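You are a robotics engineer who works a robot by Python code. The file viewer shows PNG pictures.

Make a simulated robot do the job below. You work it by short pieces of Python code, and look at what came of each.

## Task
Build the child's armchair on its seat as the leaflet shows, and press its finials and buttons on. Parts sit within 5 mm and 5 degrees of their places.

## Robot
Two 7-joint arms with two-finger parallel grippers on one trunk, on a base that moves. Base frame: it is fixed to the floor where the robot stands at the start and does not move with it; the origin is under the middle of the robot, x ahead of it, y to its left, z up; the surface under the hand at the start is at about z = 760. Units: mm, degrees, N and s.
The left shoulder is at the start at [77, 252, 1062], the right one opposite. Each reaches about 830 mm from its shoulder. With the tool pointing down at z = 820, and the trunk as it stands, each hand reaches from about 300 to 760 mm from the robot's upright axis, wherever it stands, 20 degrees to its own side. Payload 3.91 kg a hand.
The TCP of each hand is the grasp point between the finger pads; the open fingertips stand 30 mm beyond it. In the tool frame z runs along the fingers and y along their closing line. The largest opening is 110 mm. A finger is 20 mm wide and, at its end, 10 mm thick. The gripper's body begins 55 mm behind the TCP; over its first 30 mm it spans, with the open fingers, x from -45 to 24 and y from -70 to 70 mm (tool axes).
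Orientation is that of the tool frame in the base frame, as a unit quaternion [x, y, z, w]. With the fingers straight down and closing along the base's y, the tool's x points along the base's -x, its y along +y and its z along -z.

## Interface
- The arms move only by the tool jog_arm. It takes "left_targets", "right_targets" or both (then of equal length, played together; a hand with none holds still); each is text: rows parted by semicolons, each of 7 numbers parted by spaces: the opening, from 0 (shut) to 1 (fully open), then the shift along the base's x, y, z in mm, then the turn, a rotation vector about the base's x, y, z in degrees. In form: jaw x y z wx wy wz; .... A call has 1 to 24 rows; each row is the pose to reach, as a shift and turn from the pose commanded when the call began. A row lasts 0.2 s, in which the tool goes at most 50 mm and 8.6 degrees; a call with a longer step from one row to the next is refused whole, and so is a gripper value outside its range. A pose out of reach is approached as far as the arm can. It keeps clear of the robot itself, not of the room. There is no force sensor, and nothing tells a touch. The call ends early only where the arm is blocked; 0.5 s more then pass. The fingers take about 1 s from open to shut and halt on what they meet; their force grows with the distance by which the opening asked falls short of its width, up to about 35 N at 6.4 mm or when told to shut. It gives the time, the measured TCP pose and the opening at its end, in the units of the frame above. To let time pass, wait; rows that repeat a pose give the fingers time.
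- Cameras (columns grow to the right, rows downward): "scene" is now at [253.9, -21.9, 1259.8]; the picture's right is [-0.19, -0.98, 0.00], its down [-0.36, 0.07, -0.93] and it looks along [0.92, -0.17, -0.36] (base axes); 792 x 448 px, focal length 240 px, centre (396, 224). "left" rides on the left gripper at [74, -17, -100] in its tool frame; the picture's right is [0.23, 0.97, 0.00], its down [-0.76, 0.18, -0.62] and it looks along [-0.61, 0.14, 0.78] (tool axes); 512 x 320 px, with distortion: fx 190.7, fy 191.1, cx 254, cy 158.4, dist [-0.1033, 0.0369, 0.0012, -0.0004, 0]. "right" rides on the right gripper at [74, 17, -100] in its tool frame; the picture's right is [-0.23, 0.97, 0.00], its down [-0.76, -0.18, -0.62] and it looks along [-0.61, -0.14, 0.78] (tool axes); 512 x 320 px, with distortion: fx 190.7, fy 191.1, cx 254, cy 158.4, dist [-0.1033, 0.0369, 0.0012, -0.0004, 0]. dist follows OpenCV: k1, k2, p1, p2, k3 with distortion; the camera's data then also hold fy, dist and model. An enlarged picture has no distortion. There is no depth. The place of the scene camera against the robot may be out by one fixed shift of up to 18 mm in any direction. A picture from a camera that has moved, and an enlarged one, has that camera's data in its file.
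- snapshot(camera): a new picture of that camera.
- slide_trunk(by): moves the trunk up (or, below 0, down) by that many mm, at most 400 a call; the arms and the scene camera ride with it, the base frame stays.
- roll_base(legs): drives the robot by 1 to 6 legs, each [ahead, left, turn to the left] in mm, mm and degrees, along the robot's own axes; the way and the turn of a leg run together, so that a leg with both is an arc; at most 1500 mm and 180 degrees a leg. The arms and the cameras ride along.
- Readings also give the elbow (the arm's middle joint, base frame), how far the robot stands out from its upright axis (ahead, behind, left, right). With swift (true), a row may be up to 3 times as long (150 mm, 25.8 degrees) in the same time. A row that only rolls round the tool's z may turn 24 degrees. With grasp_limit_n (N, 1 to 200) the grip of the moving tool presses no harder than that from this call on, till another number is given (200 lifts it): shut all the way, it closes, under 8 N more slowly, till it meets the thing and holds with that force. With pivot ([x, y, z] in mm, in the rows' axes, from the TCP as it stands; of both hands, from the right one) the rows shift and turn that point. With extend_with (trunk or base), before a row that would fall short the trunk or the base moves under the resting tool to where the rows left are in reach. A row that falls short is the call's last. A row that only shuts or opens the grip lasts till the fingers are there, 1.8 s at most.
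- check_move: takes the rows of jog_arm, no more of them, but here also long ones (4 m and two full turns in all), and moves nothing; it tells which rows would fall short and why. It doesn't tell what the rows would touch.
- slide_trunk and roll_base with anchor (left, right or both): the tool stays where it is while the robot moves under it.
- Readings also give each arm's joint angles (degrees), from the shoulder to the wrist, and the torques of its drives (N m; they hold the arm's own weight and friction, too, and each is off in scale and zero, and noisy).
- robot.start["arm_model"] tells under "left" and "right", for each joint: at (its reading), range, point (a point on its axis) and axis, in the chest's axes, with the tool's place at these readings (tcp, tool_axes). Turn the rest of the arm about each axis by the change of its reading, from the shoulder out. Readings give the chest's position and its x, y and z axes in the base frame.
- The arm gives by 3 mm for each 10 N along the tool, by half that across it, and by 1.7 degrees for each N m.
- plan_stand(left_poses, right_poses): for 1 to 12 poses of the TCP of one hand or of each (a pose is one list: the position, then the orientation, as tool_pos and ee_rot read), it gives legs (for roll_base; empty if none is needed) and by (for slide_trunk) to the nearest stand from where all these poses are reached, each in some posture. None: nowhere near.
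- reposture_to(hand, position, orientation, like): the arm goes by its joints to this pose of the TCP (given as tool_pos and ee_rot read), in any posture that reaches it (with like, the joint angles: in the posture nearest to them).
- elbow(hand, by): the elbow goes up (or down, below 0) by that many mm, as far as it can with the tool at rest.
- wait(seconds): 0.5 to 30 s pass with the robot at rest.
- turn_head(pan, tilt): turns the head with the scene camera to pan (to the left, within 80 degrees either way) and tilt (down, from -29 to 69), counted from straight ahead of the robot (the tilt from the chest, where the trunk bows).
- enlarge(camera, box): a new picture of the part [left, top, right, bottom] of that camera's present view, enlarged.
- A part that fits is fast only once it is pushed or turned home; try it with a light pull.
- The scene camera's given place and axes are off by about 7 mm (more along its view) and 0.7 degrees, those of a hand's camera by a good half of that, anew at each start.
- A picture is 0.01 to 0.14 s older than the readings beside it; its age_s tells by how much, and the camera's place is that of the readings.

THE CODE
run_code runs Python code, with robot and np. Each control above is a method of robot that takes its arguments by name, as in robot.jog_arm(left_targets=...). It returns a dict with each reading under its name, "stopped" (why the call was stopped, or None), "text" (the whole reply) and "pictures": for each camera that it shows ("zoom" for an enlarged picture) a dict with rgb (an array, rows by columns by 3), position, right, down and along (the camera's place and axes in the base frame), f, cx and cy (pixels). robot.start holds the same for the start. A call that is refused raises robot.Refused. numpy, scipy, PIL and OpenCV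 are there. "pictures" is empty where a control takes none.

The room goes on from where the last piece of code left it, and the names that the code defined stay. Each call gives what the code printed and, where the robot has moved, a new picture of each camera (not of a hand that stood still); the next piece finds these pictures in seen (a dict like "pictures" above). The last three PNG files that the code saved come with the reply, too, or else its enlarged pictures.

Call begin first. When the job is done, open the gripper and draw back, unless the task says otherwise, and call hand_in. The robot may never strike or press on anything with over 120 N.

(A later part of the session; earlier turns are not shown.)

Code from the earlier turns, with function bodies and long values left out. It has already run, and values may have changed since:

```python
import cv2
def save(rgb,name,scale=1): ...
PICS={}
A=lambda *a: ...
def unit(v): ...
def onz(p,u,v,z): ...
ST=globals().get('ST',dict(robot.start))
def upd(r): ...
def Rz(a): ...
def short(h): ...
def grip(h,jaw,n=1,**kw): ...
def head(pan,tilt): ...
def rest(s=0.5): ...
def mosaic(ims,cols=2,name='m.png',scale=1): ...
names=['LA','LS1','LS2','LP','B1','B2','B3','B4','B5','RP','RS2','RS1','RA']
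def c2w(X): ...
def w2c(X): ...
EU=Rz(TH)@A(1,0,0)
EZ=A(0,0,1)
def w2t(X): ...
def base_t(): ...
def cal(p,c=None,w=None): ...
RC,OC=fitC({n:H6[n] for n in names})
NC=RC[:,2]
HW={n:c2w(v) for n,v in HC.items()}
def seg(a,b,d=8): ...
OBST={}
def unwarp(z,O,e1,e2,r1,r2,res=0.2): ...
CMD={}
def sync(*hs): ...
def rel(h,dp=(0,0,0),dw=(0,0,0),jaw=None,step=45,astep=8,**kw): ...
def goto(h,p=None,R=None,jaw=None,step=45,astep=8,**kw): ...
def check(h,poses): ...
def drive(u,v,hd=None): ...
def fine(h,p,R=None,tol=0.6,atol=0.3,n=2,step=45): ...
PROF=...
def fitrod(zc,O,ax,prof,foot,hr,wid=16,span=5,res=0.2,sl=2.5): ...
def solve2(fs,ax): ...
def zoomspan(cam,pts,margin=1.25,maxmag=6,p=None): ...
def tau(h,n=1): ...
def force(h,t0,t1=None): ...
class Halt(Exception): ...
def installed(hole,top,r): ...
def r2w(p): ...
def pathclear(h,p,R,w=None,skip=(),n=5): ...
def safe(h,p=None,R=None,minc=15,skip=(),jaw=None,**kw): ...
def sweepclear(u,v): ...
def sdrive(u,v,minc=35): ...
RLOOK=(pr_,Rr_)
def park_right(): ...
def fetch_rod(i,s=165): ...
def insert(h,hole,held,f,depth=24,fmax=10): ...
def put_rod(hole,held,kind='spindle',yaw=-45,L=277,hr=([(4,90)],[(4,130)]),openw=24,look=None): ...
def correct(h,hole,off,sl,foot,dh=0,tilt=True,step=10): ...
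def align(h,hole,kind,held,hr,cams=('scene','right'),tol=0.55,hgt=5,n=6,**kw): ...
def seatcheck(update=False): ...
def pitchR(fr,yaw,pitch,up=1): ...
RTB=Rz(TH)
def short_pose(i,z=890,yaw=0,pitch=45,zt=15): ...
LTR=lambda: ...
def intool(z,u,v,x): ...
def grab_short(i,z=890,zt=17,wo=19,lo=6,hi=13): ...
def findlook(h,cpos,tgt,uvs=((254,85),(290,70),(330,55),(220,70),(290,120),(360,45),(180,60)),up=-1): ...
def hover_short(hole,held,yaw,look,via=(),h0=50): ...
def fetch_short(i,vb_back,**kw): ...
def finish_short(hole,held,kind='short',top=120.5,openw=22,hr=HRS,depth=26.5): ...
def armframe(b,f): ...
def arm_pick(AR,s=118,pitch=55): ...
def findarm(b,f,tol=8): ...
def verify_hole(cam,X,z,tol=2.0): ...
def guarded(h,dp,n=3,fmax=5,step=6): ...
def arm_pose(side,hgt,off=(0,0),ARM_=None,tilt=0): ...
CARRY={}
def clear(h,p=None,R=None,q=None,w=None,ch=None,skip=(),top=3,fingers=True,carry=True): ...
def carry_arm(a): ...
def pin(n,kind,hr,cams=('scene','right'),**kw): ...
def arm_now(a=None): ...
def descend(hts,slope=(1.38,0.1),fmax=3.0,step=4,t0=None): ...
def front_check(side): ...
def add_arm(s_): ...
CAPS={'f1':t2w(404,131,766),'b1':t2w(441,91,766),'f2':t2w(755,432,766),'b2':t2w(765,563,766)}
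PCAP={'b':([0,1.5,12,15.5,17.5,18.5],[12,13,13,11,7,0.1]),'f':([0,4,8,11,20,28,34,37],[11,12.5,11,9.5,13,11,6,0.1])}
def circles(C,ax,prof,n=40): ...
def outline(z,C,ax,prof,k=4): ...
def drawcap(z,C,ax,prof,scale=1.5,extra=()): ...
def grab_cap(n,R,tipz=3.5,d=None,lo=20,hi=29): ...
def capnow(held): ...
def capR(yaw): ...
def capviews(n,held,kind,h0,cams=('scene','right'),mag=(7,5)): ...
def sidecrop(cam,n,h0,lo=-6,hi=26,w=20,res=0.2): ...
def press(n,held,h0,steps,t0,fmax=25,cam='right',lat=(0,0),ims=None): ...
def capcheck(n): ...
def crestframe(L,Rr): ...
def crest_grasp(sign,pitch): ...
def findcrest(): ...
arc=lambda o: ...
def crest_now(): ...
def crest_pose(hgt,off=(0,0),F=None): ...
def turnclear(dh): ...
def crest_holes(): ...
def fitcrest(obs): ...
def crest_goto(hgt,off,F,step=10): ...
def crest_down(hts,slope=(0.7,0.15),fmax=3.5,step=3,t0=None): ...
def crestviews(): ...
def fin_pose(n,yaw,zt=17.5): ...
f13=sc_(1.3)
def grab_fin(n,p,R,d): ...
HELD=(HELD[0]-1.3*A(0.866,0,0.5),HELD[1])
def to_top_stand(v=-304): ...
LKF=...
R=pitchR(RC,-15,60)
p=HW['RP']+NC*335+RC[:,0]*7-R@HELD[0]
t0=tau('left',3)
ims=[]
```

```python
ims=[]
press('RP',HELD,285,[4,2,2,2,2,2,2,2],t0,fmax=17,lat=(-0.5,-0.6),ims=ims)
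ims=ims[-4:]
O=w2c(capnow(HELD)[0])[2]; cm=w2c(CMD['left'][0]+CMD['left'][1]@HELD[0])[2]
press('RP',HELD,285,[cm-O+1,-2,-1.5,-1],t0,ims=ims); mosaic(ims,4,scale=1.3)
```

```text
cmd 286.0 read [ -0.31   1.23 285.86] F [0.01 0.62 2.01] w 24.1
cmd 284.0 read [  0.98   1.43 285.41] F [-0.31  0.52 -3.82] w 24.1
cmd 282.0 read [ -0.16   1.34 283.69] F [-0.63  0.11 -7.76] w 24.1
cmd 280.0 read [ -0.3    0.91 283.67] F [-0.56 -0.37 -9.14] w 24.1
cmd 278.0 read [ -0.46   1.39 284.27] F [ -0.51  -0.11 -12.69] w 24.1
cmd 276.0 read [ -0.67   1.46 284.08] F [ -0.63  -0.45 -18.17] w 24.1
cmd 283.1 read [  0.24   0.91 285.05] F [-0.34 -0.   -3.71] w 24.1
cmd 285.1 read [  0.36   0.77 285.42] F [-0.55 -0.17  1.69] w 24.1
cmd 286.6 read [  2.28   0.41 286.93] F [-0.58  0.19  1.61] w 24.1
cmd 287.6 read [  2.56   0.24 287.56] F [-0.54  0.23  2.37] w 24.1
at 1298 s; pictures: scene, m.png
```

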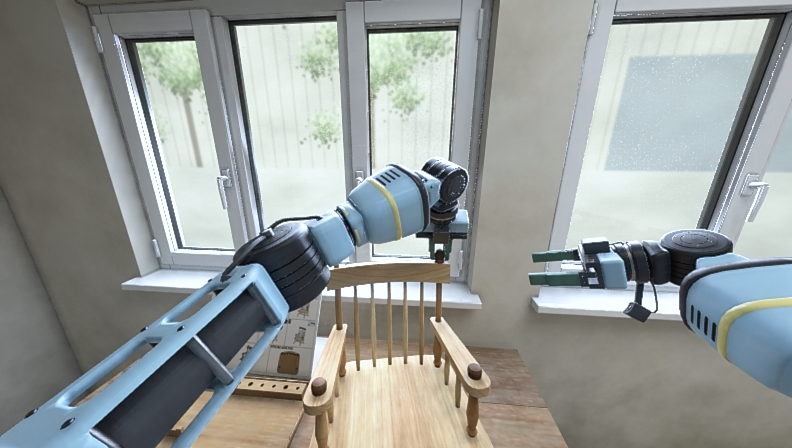

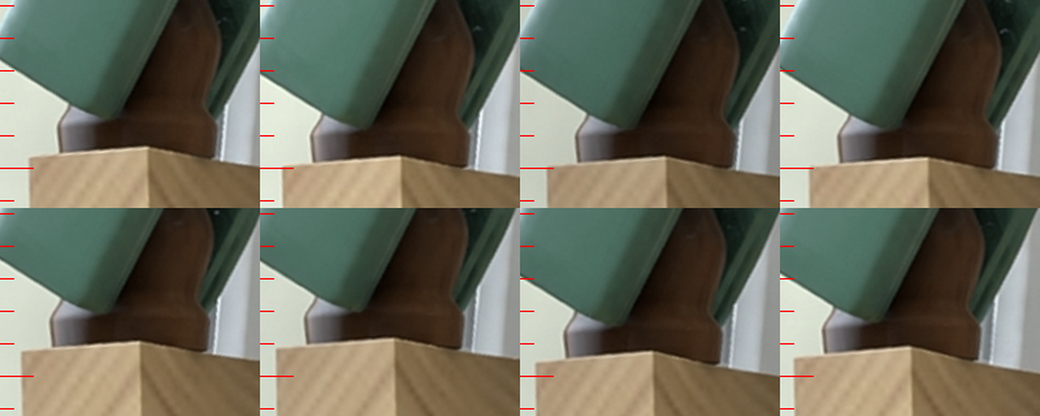

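```python
ims=[sidecrop('scene','RP',285,lo=-12,hi=45,w=25)]
press('RP',HELD,285,[4,4,3],t0,lat=(-1,-0.3)); ims.append(sidecrop('scene','RP',285,lo=-12,hi=45,w=25)); press('RP',HELD,285,[-7],t0)
grip('left',42/110); rest(); CARRY.pop('left'); R=CMD['left'][1]; rel('left',-R[:,2]*25+NC*15,step=8); rel('left',-R[:,2]*30+NC*10,step=15); rest(1.5)
ims.append(sidecrop('scene','RP',285,lo=-12,hi=45,w=25)); ims.append(sidecrop('right','RP',285,lo=-12,hi=45,w=25)); mosaic(ims,4,scale=1.3)
OBST['finR']=(seg(HW['RP']+NC*292+RC[:,0]*5,HW['RP']+NC*308+RC[:,0]*5,4),13)
```

```text
cmd 283.6 read [ -0.47  -0.61 284.54] F [-0.91 -0.07 -4.58] w 24.1
cmd 279.6 read [ -0.76   0.34 284.84] F [ -1.02  -0.14 -12.06] w 24.1
cmd 276.6 read [ -1.65   0.92 285.26] F [ -0.77  -0.4  -17.45] w 24.1
cmd 283.6 read [ -0.42   1.35 284.75] F [-0.53  0.03 -3.17] w 24.1
at 1310 s; pictures: scene, left, m.png
```

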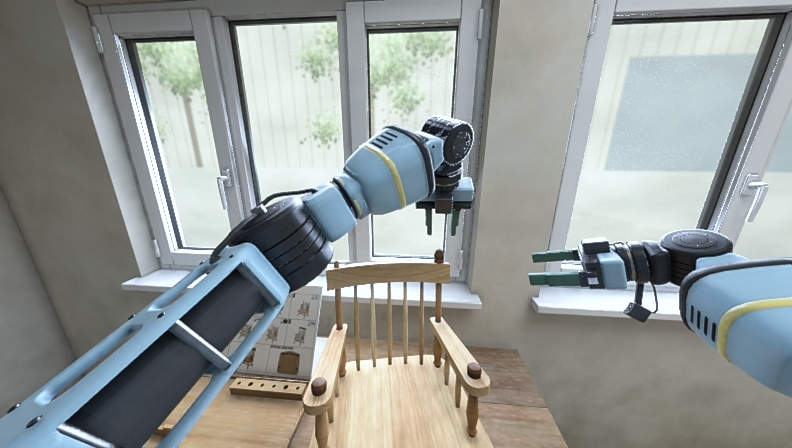

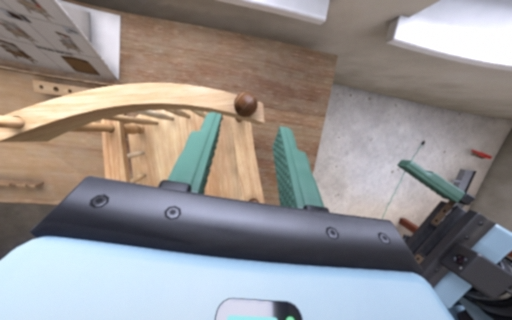

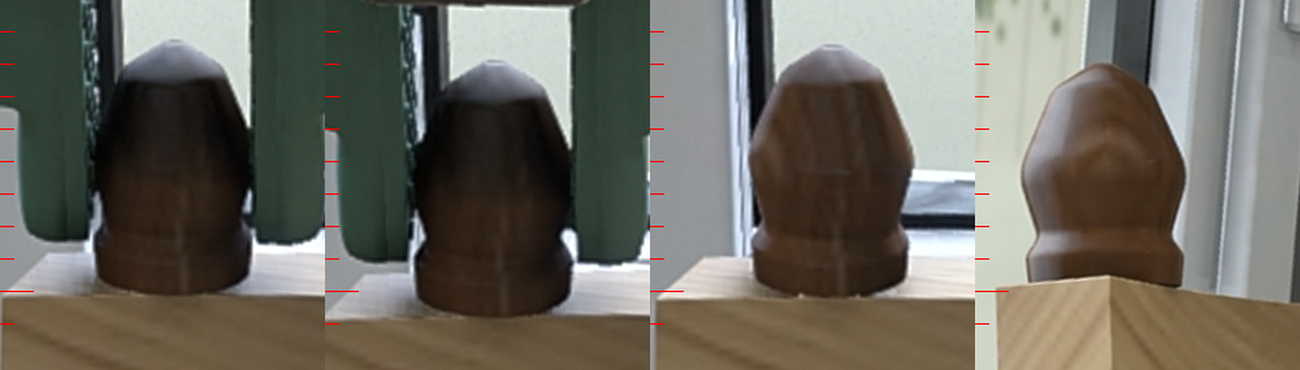

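```python
def leave_top():
    safe('left',CMD['left'][0]-RC[:,0]*90+NC*10); safe('left',r2w([430,240,1300]),pitchR(Rz(-44),0,60))
    safe('right',r2w([310,-490,1260]),Rz(-24)@RLOOK[1])
    w=turnclear(24); print(w); assert w[0]>40
    drive(*base_t()[0],-20.3)
leave_top(); sdrive(80,240); upd(robot.slide_trunk(by=-160)); sync(); head(10,45)
p,R=fin_pose('f2',0); p=p-EZ*1.5; print(check('left',[(p+EZ*140,R),(p,R)]),clear('left',p,R,w=42,skip=['cap_f2']))
print(safe('left',p+A(0,0,140),R,jaw=42/110)); print(safe('left',p+A(0,0,48),R,step=25,minc=5)); fine('left',p+A(0,0,48),R,tol=1.0,n=1); print(short('left'))
zl,zs=capcheck('f2')
```

```text
(144, 'finger', 'crest', 'left')
base (array([  90.63, -300.63]), -19.5) None head pan, tilt: [28.0, 15.0]
base (array([ 78.98, 246.51]), -19.6) None head pan, tilt: [28.0, 15.1]
every row is in reach [(9, 'finger', 'table'), (62, 'finger', 'leaflet'), (421, 'body', 'seat')]
(108, 'finger', 'cap_f2')
(21, 'finger', 'cap_f2')
left p=[846.6 145.3 848.4] z=[ 0.47 -0.18 -0.86] x=[ 0.81 -0.3   0.5 ] w=41.9 q=[104.6, 32.9, -80.9, 86.9, 52.4, -71.6, -123.7] elbow=[637.9, 468.2, 1020.1]
at 1334 s; pictures: scene, right, left, m.png
```

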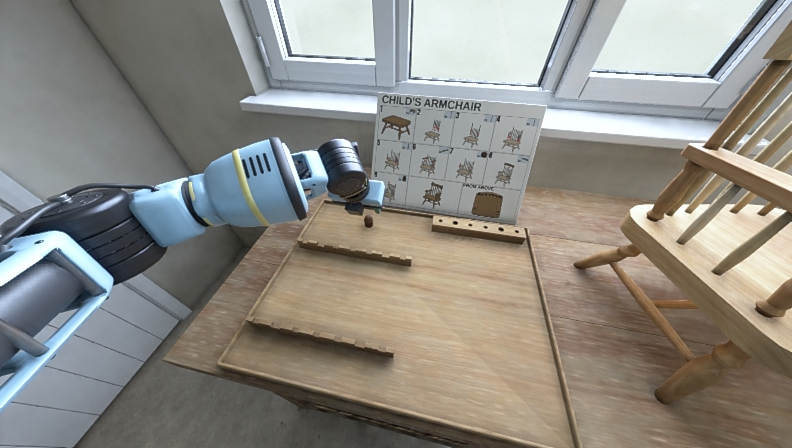

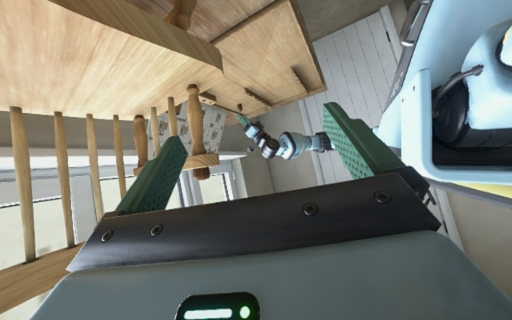

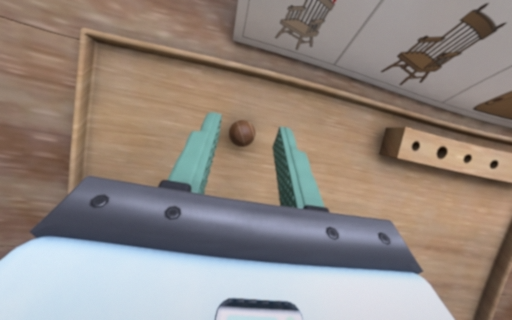

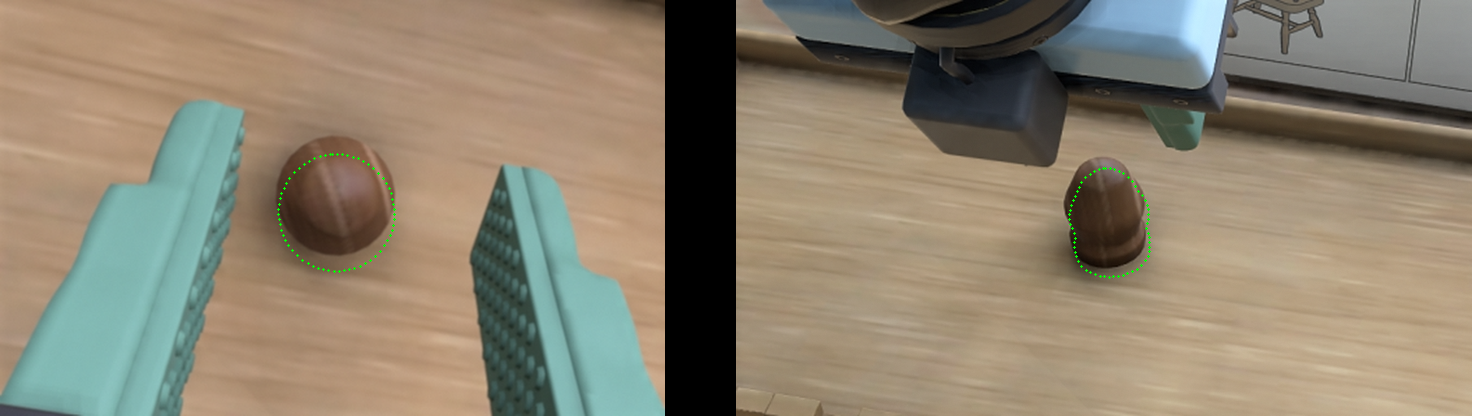

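```python
d=onz(zl,*f13(336,195),782.5)-CAPS['f2']-EZ*16.5; print(w2t(d))
HELD=grab_fin('f2',p,R,d); print(HELD); CARRY['left']=(np.array([HELD[0]+HELD[1]*h for h in (8,22)]),13)
C,ax=capnow(HELD); zl=cal(zoomspan('left',[C,C+ax*36],maxmag=3)); save(drawcap(zl,C,ax,PCAP['f'],1.0),'a.png')
rel('left',-EU*100+EZ*40)
to_top_stand(-280)
for cp_ in ([-130,-280,340],[-170,-280,335],[-200,-250,330],[-240,-230,320],[-270,-250,300]):
    try: LKG=findlook('right',c2w(cp_),c2w([7,125,295]),uvs=((254,90),(280,80),(230,100),(300,70),(330,60))); print(cp_); break
    except Halt as e: print(e)
R=pitchR(RC,-8,60); p=HW['LP']+NC*335+RC[:,0]*7-R@HELD[0]; print(check('left',[(p,R),(p-NC*60,R)]),clear('left',p-NC*50,R,w=40,carry=False))
print(safe('right',*LKG)); print(safe('left',p-RC[:,0]*60+NC*5,R)); print(safe('left',p,R,step=20)); goto('left',p-NC*24,step=12); rest(); print(short('left'))
zz=capviews('LP',HELD,'f',285,mag=(6,6))
```

```text
[3.83 0.86 0.  ]
grip 23.9 [-0.06  0.15 -1.26]
(array([-8.45,  0.  , 32.51]), array([ 0.5 ,  0.01, -0.87]))
base (array([  98.33, -289.46]), -19.4) None head pan, tilt: [9.9, 45.0]
(139, 'finger', 'crest', 'left')
base (array([  97.63, -289.3 ]), -44.2) None head pan, tilt: [9.9, 45.0]
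no look pose
no look pose
look (280, 80) [ 676.18 -409.3  1311.5 ] [ 95. -13. -23.  32.  83. -82. -57.]
[-200, -250, 330]
every row is in reach [(3, 'finger', 'crest'), (12, 'finger', 'in_LP'), (32, 'finger', 'in_B1')]
(74, 'finger', 'finR')
(58, 'held', 'in_LP')
(26, 'held', 'in_LP')
left p=[ 652.9 -356.2 1279. ] z=[ 0.38 -0.13 -0.91] x=[ 0.88 -0.26  0.41] w=24.1 q=[112.7, 58.3, -78.2, 88.9, 77.8, -101.3, -125.9] elbow=[494.5, -68.0, 1322.8]
scene e [-0.12  0.99 -0.  ]
right e [-0.88  0.47  0.  ]
cap read [  5.02  -0.66 309.49] [-0. -0.  1.]
at 1365 s; pictures: scene, right, left, a.png, m.png
```

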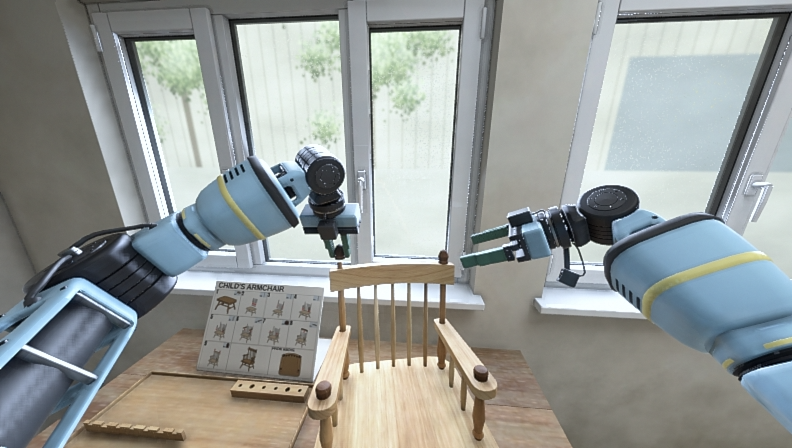

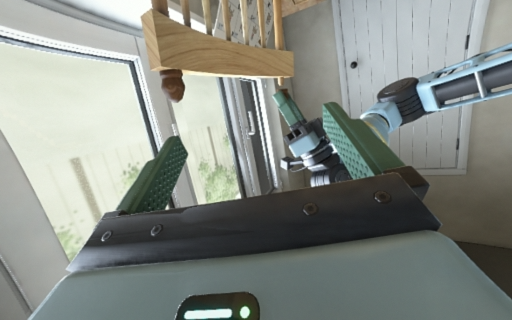

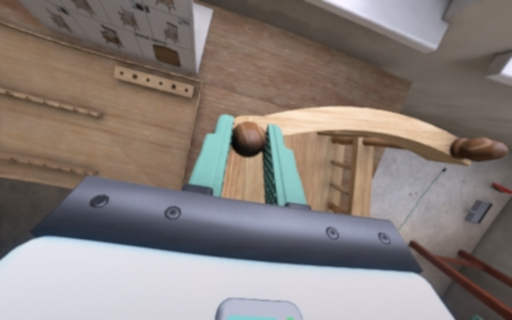

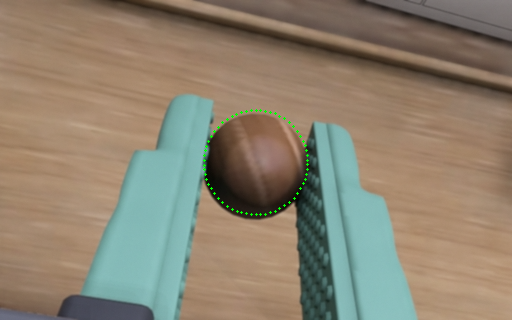

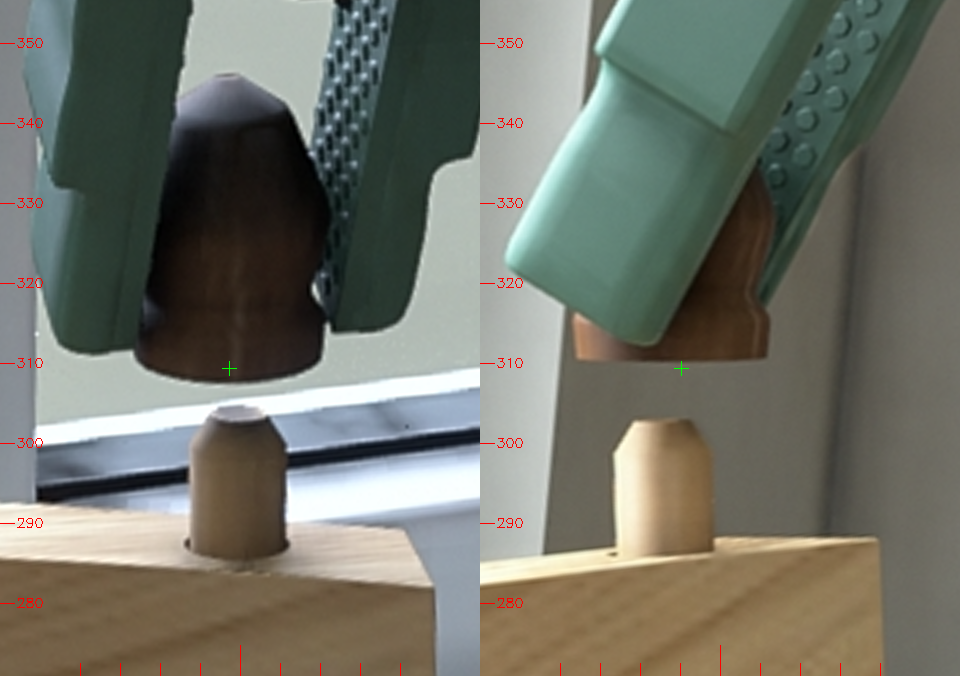

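```python
rel('left',RC@A(1.6,1.2,-5.5),step=4); rest(); zz=capviews('LP',HELD,'f',285,mag=(6,6))
```

```text
scene e [-0.12  0.99  0.  ]
right e [-0.88  0.47 -0.  ]
cap read [  6.89  -0.95 304.76] [-0. -0.  1.]
at 1366 s; pictures: scene, left, m.png
```

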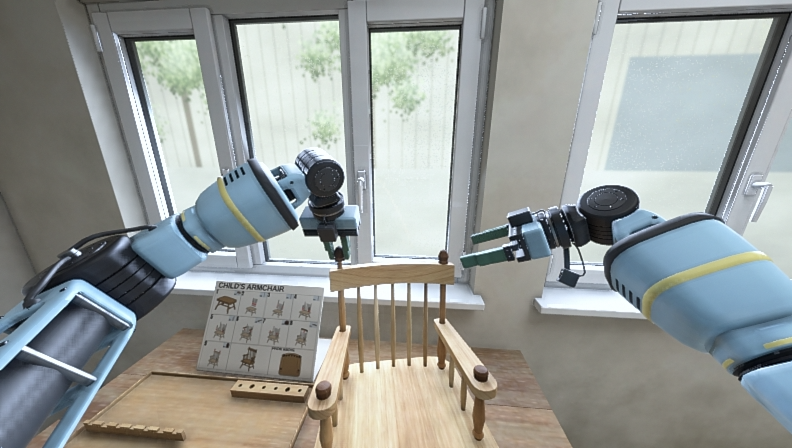

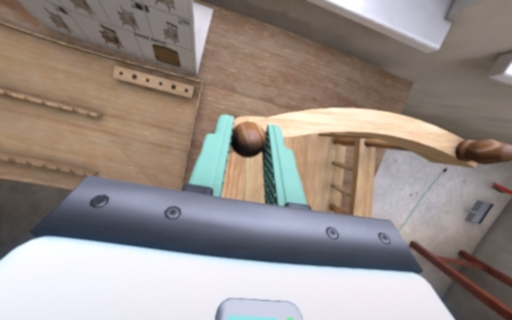

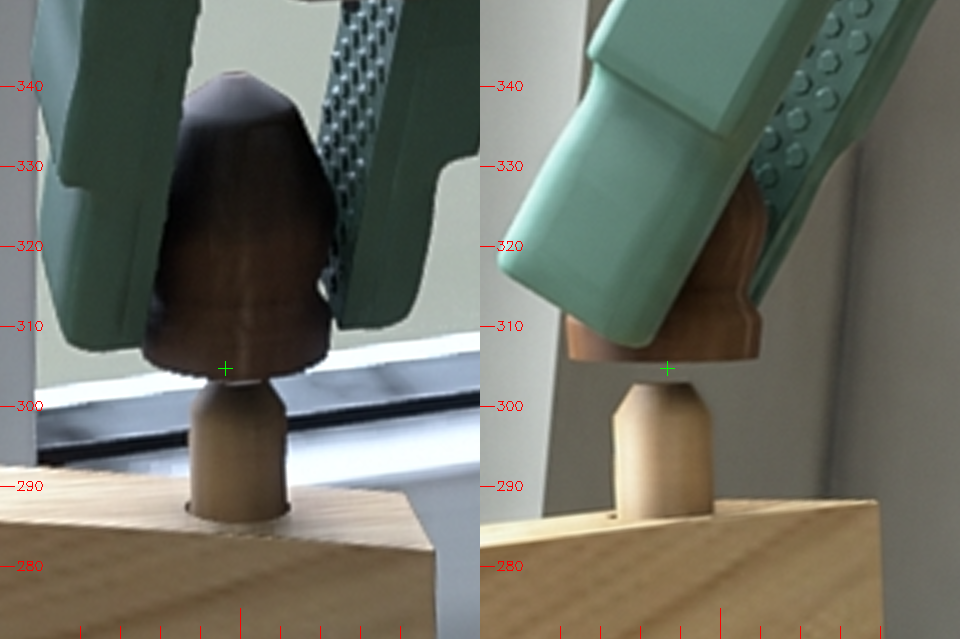

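```python
t0=tau('left',3); ims=[]
Fo=press('LP',HELD,285,[5,3,3,4],t0,fmax=4)
assert Fo[2]>-4
press('LP',HELD,285,[0],t0,fmax=4,lat=(-3,0)); press('LP',HELD,285,[0],t0,fmax=4,lat=(-2.5,0))
press('LP',HELD,285,[3,2,2,2,2,2,2,2,2],t0,fmax=17,lat=(-0.5,0)); ims.append(sidecrop('scene','LP',285,lo=-12,hi=45,w=25))
O=w2c(capnow(HELD)[0])[2]; cm=w2c(CMD['left'][0]+CMD['left'][1]@HELD[0])[2]
press('LP',HELD,285,[cm-O+1,-2,-2],t0); ims.append(sidecrop('scene','LP',285,lo=-12,hi=45,w=25)); ims.append(sidecrop('right','LP',285,lo=-12,hi=45,w=25)); mosaic(ims,4,scale=1.4)
```

```text
cmd 300.5 read [  7.98  -0.25 300.15] F [-0.24  0.13  0.5 ] w 24.1
cmd 297.5 read [  6.93   0.15 297.83] F [-0.21 -0.04  0.33] w 24.1
cmd 294.5 read [  7.44   0.17 293.96] F [-0.14  0.06  0.25] w 24.1
cmd 290.5 read [  7.27   0.6  291.02] F [ 0.29 -0.11 -0.16] w 24.1
cmd 290.5 read [  3.9    0.26 290.67] F [ 0.13  0.26 -0.34] w 24.1
cmd 290.5 read [  1.96   0.56 291.17] F [ 0.03  0.   -0.12] w 24.1
cmd 287.5 read [  2.23   0.25 288.08] F [0.   0.44 0.15] w 24.1
cmd 285.5 read [  0.91  -0.   285.53] F [-0.08  0.23  0.05] w 24.1
cmd 283.5 read [  0.87   1.05 285.41] F [ 0.09  0.09 -4.97] w 24.1
cmd 281.5 read [  0.38   1.12 286.3 ] F [ 0.17 -0.09 -8.3 ] w 24.1
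cmd 279.5 read [ -0.98   0.62 285.97] F [ -0.09  -0.16 -12.09] w 24.1
cmd 277.5 read [ -0.52   0.5  285.94] F [ -0.2   -0.43 -15.5 ] w 24.1
cmd 275.5 read [ -1.04   0.34 285.8 ] F [ -0.4   -0.15 -19.28] w 24.1
cmd 284.8 read [  1.69   0.81 284.44] F [-0.73  0.43 -3.96] w 24.1
cmd 286.8 read [  1.91   1.32 284.43] F [-1.    0.68 -0.05] w 24.1
cmd 288.8 read [  1.97   0.48 286.96] F [-0.07  1.42  2.66] w 24.1
at 1388 s; pictures: scene, left, m.png
```

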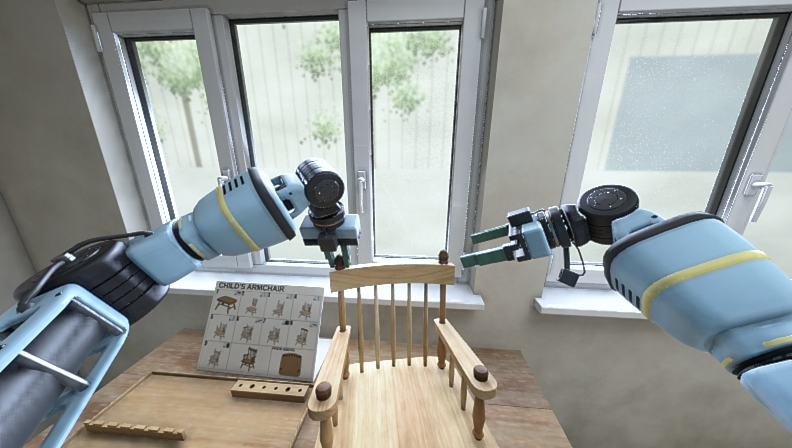

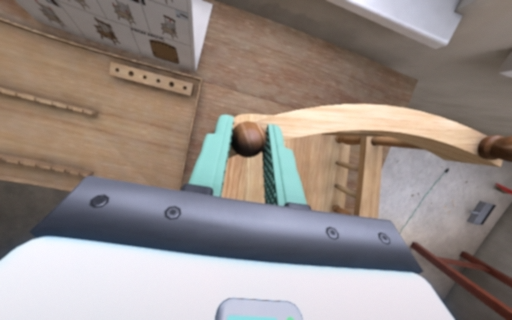

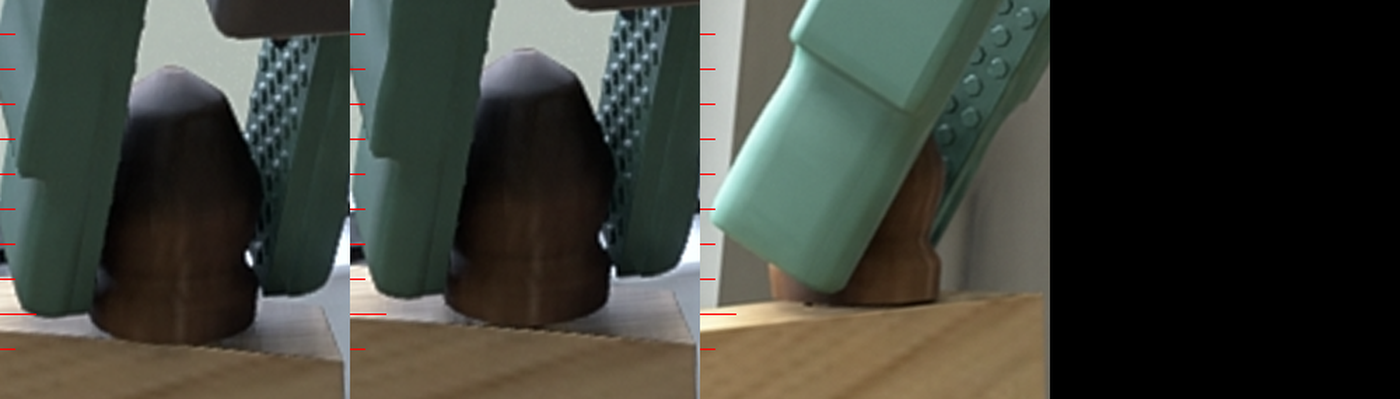

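```python
press('LP',HELD,285,[5,4,2],t0,lat=(-1.5,-0.3)); press('LP',HELD,285,[-6],t0)
grip('left',42/110); rest(); CARRY.pop('left'); R=CMD['left'][1]; rel('left',-R[:,2]*25+NC*15,step=8); rel('left',-R[:,2]*30+NC*10,step=15); rest(1.5)
OBST['finL']=(seg(HW['LP']+NC*292+RC[:,0]*5,HW['LP']+NC*308+RC[:,0]*5,4),13)
def finials(show=True):
    allf=[]; out={}
    for n in ('LP','RP'):
        fs=[]
        for c in ('scene','right'):
            z=cal(zoomspan(c,[HW[n]+NC*300],maxmag=6 if (c,n)!=('right','RP') else 4)); fs.append(fitrod(z,HW[n]+NC*300,NC,PCAP['f'],-15,[(-4,12)],span=11,sl=0.2))
        off,sl=solve2(fs,NC); out[n]=off@RC; allf+=fs; print(n,off@RC,[round(f['score'],1) for f in fs])
    if show: mosaic([np.ascontiguousarray(f['vis']) for f in allf],4)
    return out
finials()
```

```text
cmd 283.8 read [  0.93  -0.03 286.76] F [-0.38  0.32 -5.94] w 24.1
cmd 279.8 read [ -0.03  -1.95 284.9 ] F [ -0.57   0.05 -13.65] w 24.1
cmd 277.8 read [ -0.7   -1.3  285.95] F [ -0.65  -0.51 -16.81] w 24.1
cmd 283.8 read [  0.12  -0.9  286.39] F [ 0.07  0.52 -4.48] w 24.1
LP [10.61  1.8  -0.  ] [np.float64(7.8), np.float64(7.5)]
RP [7.93 1.34 0.  ] [np.float64(6.8), np.float64(7.5)]
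at 1399 s; pictures: scene, left, m.png
```

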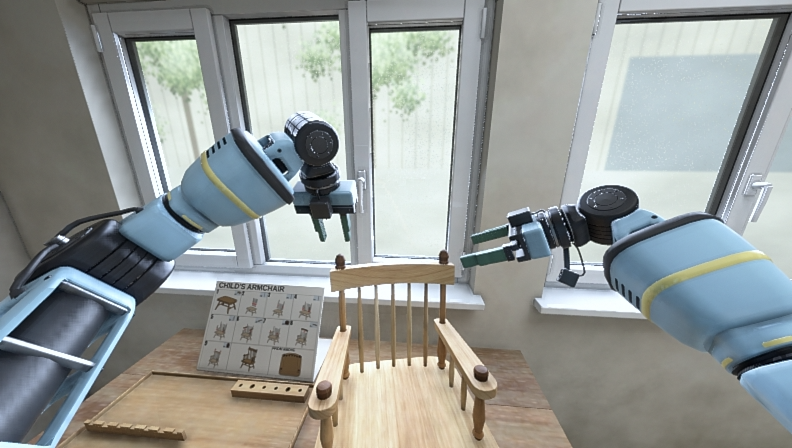

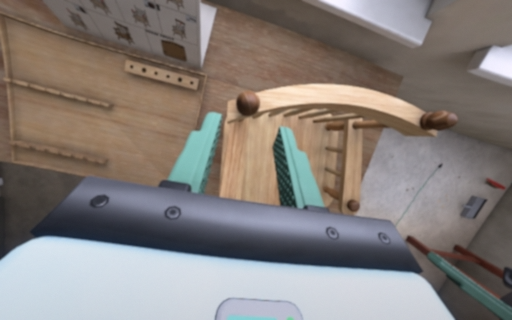

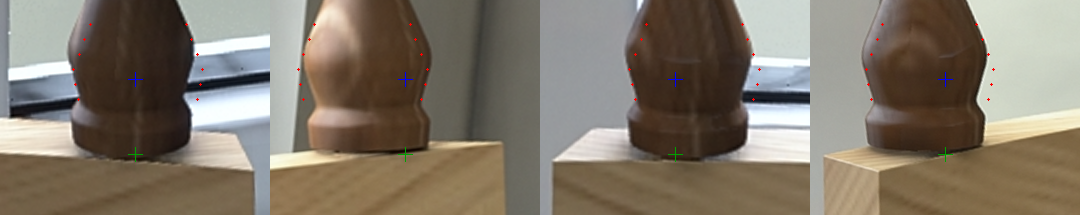

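```python
safe('right',CMD['right'][0]-RC[:,0]*80-RC[:,1]*60)
leave_top()
allp=[HW[n]+NC*h for n in ('LP','RP') for h in (-30,325)]+[HW[n]+NC*h+RC[:,1]*s*40 for n,s in (('LA',1),('RA',-1)) for h in (-40,160)]
def survey(tagn):
    rest(); out={}
    for n in names:
        top=325 if 'P' in n else (240 if n[0]=='B' else 155)
        out[n]=cal(zoomspan('scene',[HW[n]-NC*10,HW[n]+NC*top],1.15))
    for n in ('LP','RP'): out['f'+n]=cal(zoomspan('scene',[HW[n]+NC*295],maxmag=6))
    for n in ('LA','RA'): out['b'+n]=cal(zoomspan('scene',[HW[n]+NC*130],maxmag=6))
    out['all']=cal(zoomspan('scene',allp,1.1)); PICS[tagn]=out; return out
safe('left',r2w([330,420,1250]),pitchR(RTB,0,60))
sdrive(60,-640); upd(robot.slide_trunk(by=-120)); sync(); head(35,22); SA=survey('SA'); save(SA['all']['rgb'],'a.png',1.8)
safe('right',r2w([270,-500,1130]))
sdrive(60,200); head(-40,22); SB=survey('SB'); save(SB['all']['rgb'],'b.png',1.8)
```

```text
(134, 'finger', 'finL', 'left')
base (array([  99.48, -287.65]), -20.4) None head pan, tilt: [28.0, 15.0]
base (array([  58.73, -645.31]), -20.3) None head pan, tilt: [28.0, 15.0]
base (array([ 58.84, 202.38]), -20.0) None head pan, tilt: [34.9, 22.0]
at 1431 s; pictures: scene, right, left, a.png, b.png
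```

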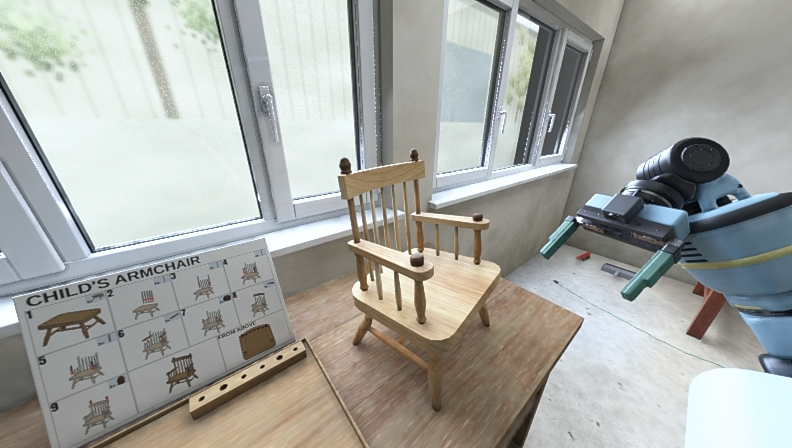

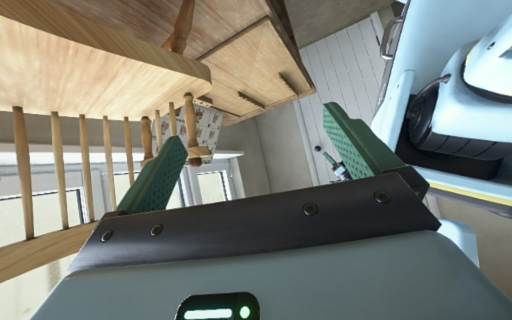

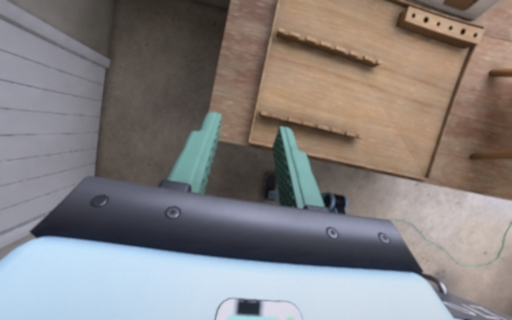

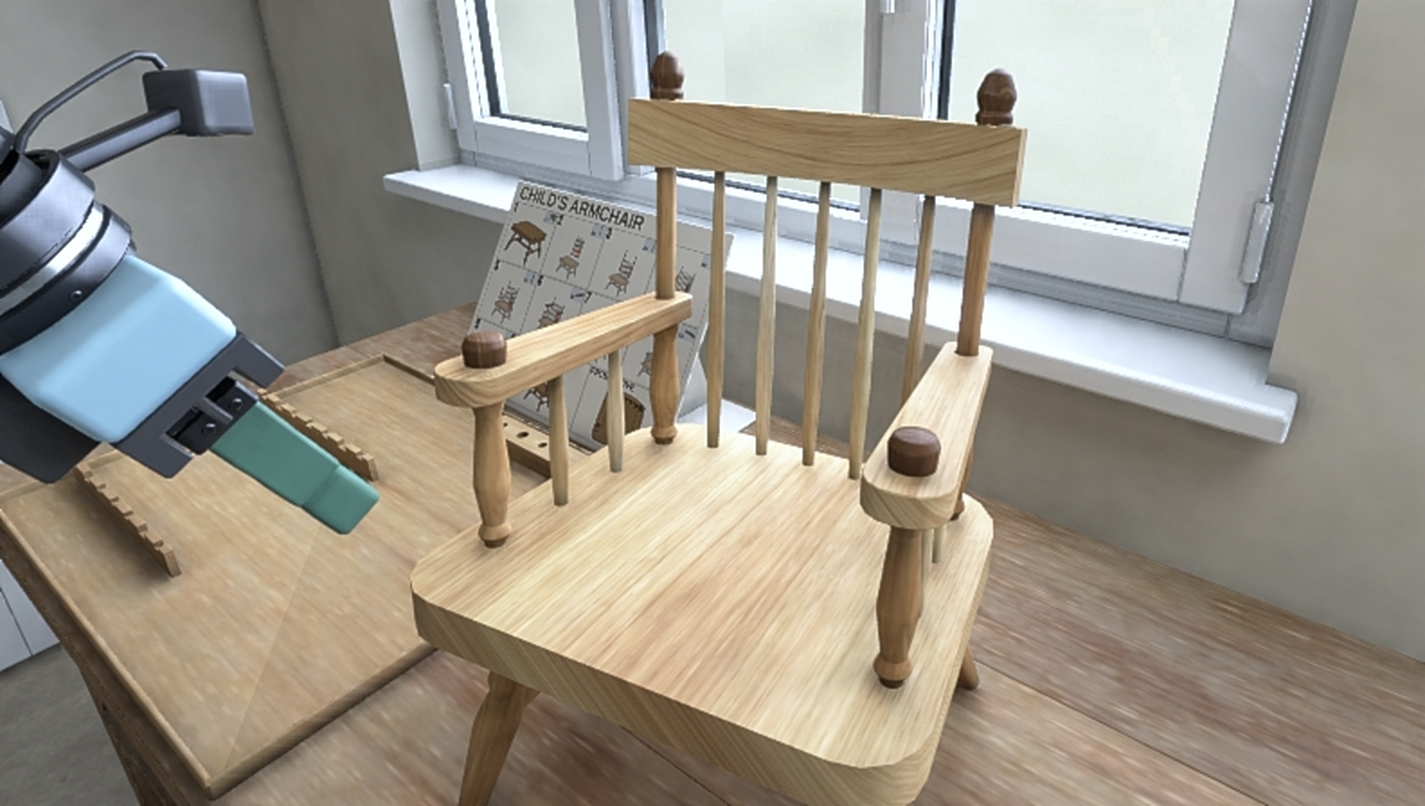

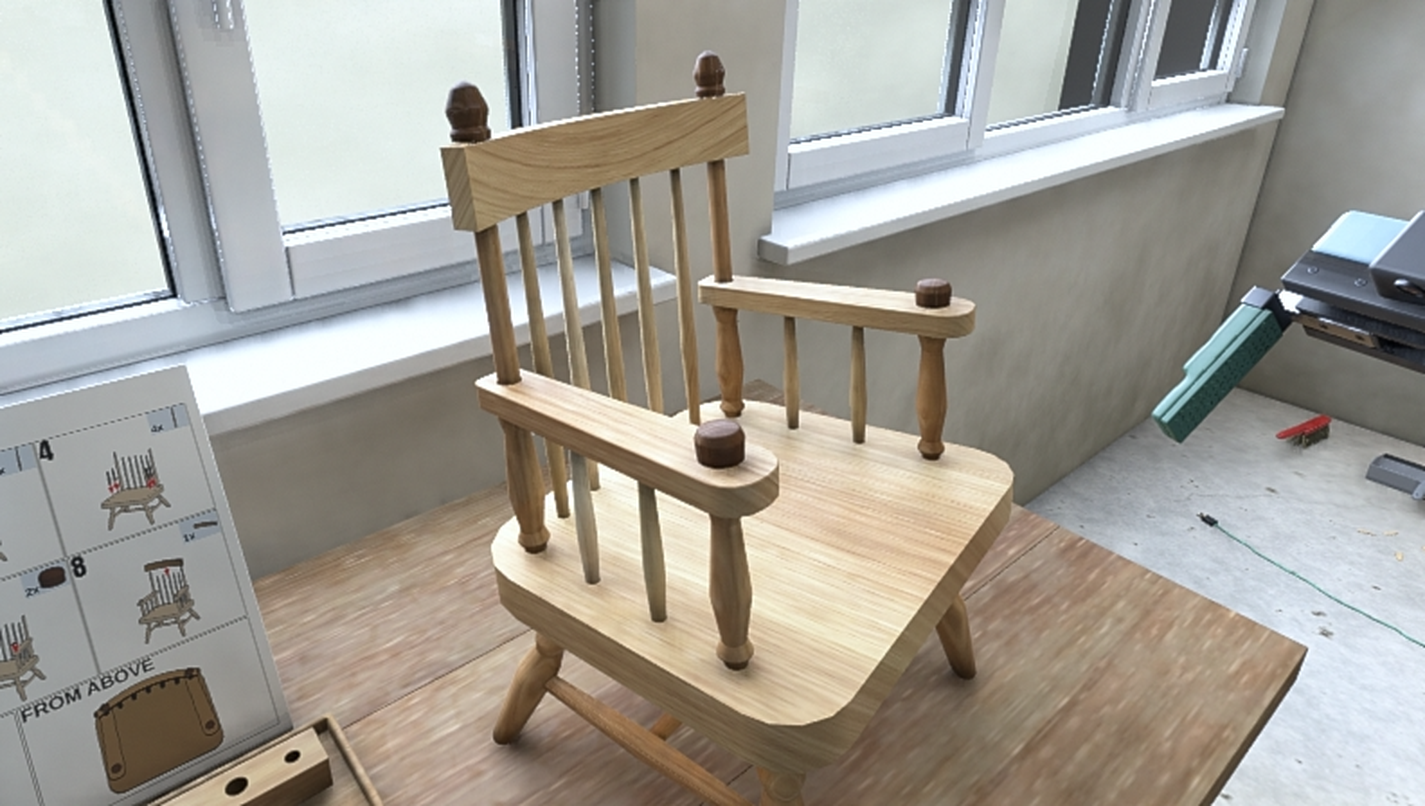

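```python
ims=[]
for n,k,h in (('LP','f',285),('RP','f',285),('LA','b',128),('RA','b',128)):
    for S in (SA,SB):
        z=S[k+n]; e=unit(np.cross(NC,HW[n]-z['position']))
        im=np.ascontiguousarray(unwarp(z,HW[n],e,NC,(-25,25),(h-15,h+42),0.125)[::-1]); cv2.line(im,(200,0),(200,455),(255,0,0),1)
        y=im.shape[0]-1-120; cv2.line(im,(0,y),(40,y),(255,0,0),1); ims.append(im); print(n,e@RC,unit(HW[n]+NC*h-z['position'])@RC)
mosaic(ims,4,scale=1)
for n,kind,ra,rb in (('LP','post',[(8,100),(135,228)],[(8,90),(135,228)]),('RP','post',[(150,228)],[(8,100),(135,228)]),('B3','spindle',[(5,228)],[(110,228)]),('LA','apost',[(15,90)],[(15,90)]),('RA','apost',[(15,80)],[(15,90)]),('LS1','short',[(5,90)],[(5,90)])):
    fs=[fitrod(S[n],HW[n],NC,PROF[kind],-24,r,span=8) for S,r in ((SA,ra),(SB,rb))]; off,sl=solve2(fs,NC); print(n,'foot',off@RC,'lean',np.degrees(sl@RC),[round(float(f['score']),1) for f in fs])
```

```text
LP [-0.55  0.83 -0.  ] [ 0.83  0.55 -0.06]
LP [ 0.63  0.78 -0.  ] [ 0.77 -0.63 -0.11]
RP [-0.2   0.98  0.  ] [ 0.98  0.2  -0.07]
RP [0.82 0.57 0.  ] [ 0.57 -0.82 -0.08]
LA [-0.72  0.69  0.  ] [ 0.65  0.67 -0.35]
LA [0.81 0.58 0.  ] [ 0.51 -0.71 -0.48]
RA [-0.25  0.97  0.  ] [ 0.86  0.22 -0.47]
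RA [0.93 0.36 0.  ] [ 0.34 -0.89 -0.32]
LP foot [0.07 0.26 0.  ] lean [ 1.46 -0.08  0.  ] [7.8, 8.6]
RP foot [0.01 0.02 0.  ] lean [1.33 0.03 0.  ] [10.0, 6.7]
B3 foot [-1.6  -1.02 -0.  ] lean [1.89 0.24 0.  ] [7.5, 8.2]
LA foot [ 0.23  0.43 -0.  ] lean [ 1.3  -0.22  0.  ] [10.3, 12.9]
RA foot [0.25 0.29 0.  ] lean [ 1.11  0.01 -0.  ] [10.7, 7.9]
LS1 foot [0.06 0.16 0.  ] lean [ 0.47  0.31 -0.  ] [7.8, 12.8]
at 1431 s; pictures: m.png
```

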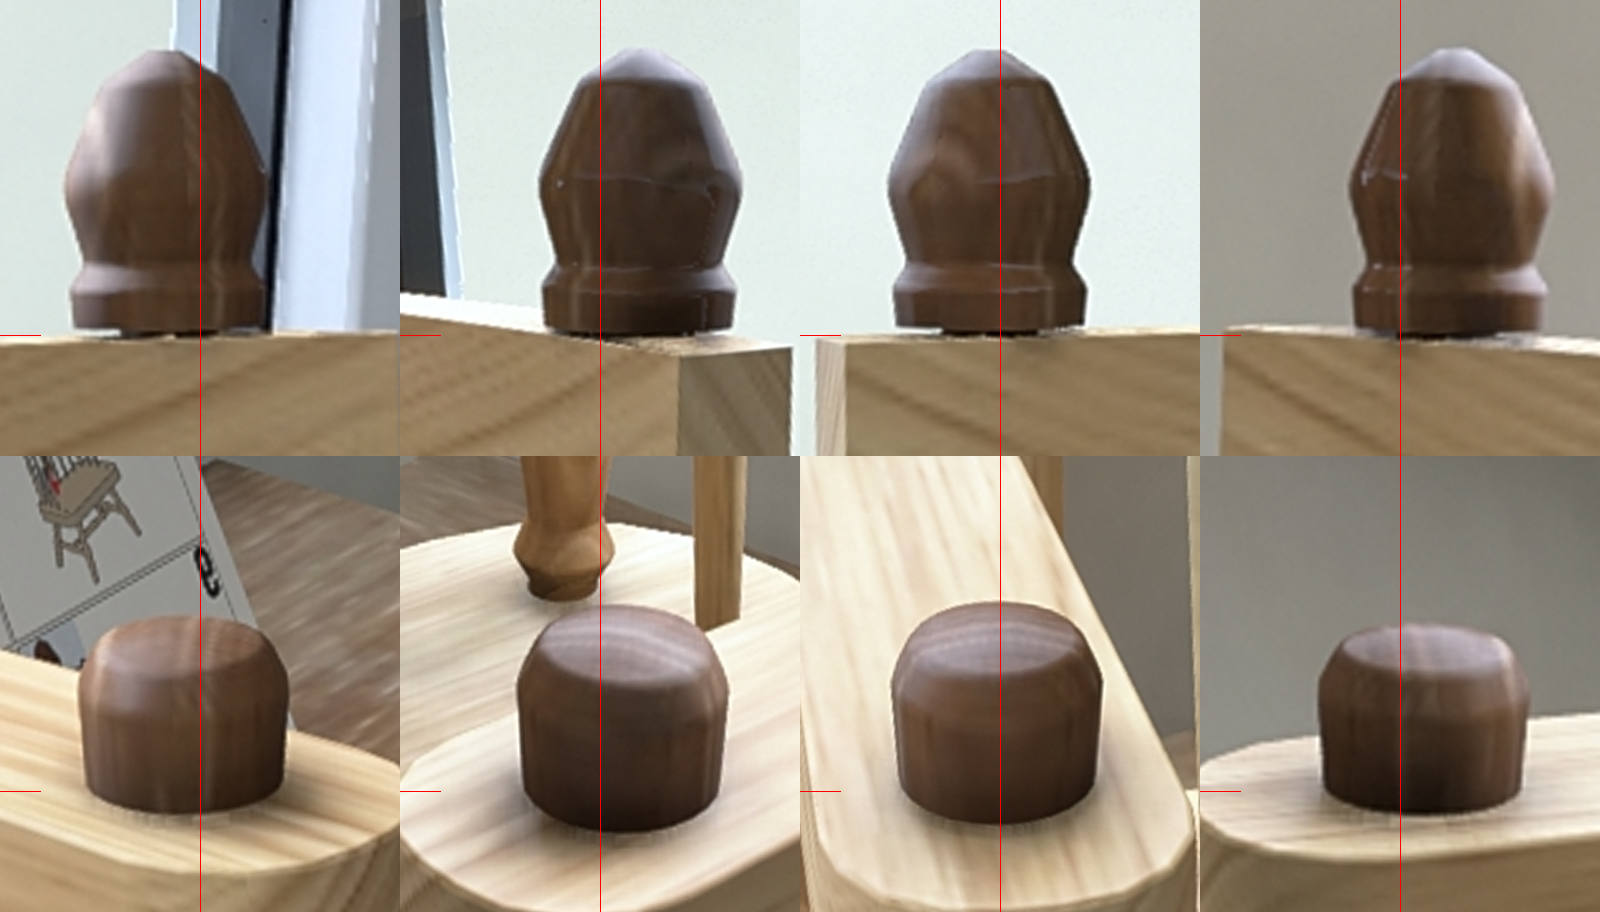

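```python
r = robot.jog_arm(left_targets="1 0 0 0 0 0 0; 1 0 0 0 0 0 0", right_targets="1 0 0 0 0 0 0; 1 0 0 0 0 0 0")
print(r["text"][:1500])
s = robot.snapshot(camera="scene")
from PIL import Image
Image.fromarray(s["pictures"]["scene"]["rgb"]).resize((1584,896), Image.LANCZOS).save("last_scene.png")
```

```text
time_s: 1432.9
left_tool_pos: [582.6, 455.0, 1129.6]
left_ee_rot: [0.951, -0.17, 0.252, 0.046]
left_width: 110.1
left_joint angles: [91.2, 110.3, -31.2, 136.8, 104.9, -81.0, -145.4]
left_joint torques: [0.51, 4.85, 5.57, -5.23, -0.32, 0.43, 0.1]
left_elbow: [311.4, 715.6, 1196.7]
right_tool_pos: [209.3, -392.8, 1130.2]
right_ee_rot: [-0.38, 0.833, 0.188, 0.356]
right_width: 110.1
right_joint angles: [0.4, 67.6, 74.5, 104.7, 130.7, -115.9, -44.9]
right_joint torques: [2.47, 15.5, 5.94, 1.08, 0.46, 0.52, 0.03]
right_elbow: [-45.2, -367.6, 1035.3]
left joints allow a turn about the tool's z of: [20.0, -340.0]
right joints allow a turn about the tool's z of: [230.0, -120.0]
trunk travel left (down, up): [-394.0, 120.0]
robot x, y, heading: [125.5, 169.5, -20.0]
stands out: [363.0, 293.0, 647.0, 705.0]
chest position: [169.6, 158.1, 1139.7]
chest axes: [[0.8342, -0.3054, -0.4593], [0.3438, 0.939, 0.0], [0.4313, -0.1579, 0.8883]]
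head pan, tilt: [-40.0, 22.0]
at 1433 s; pictures: scene, left, last_scene.png
```

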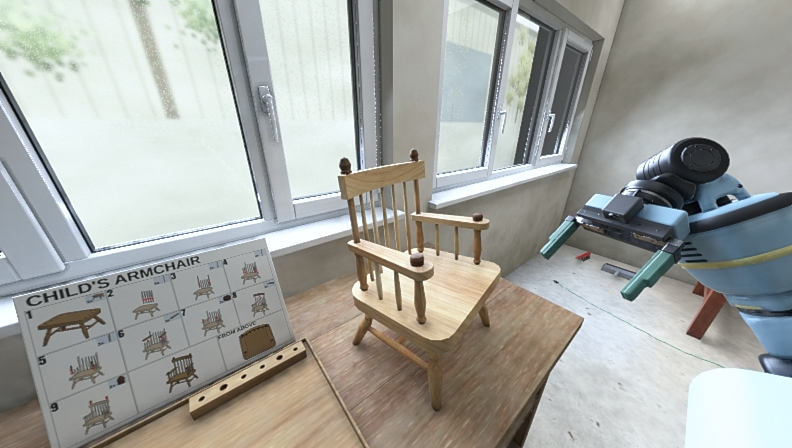

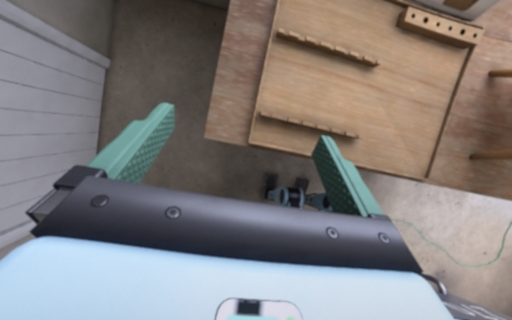

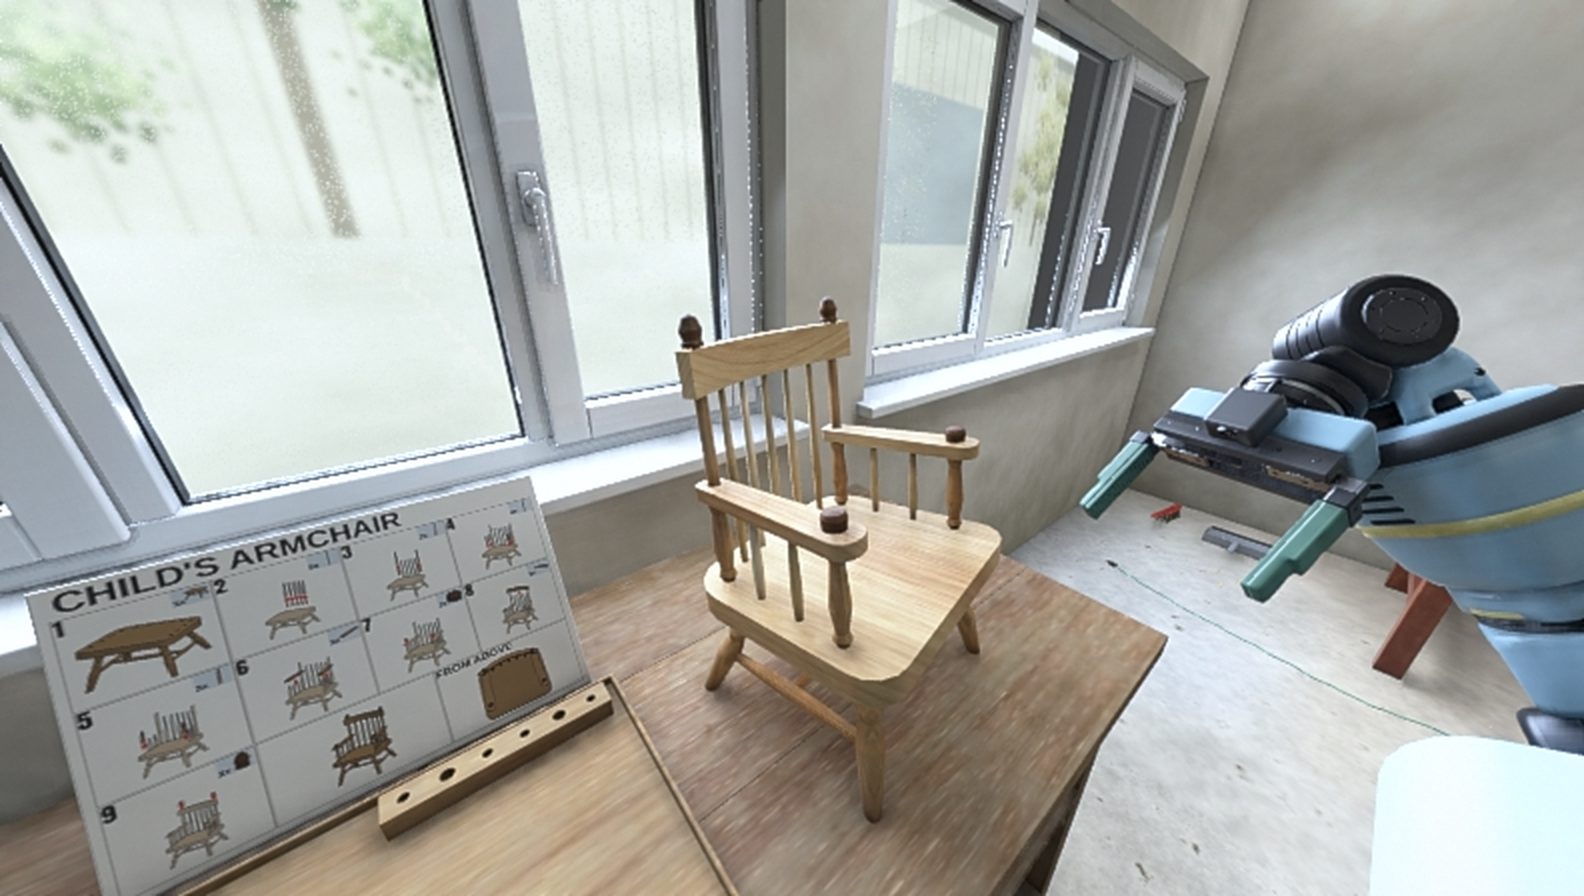

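Request:
hand_in()

```text
Handed in.
```

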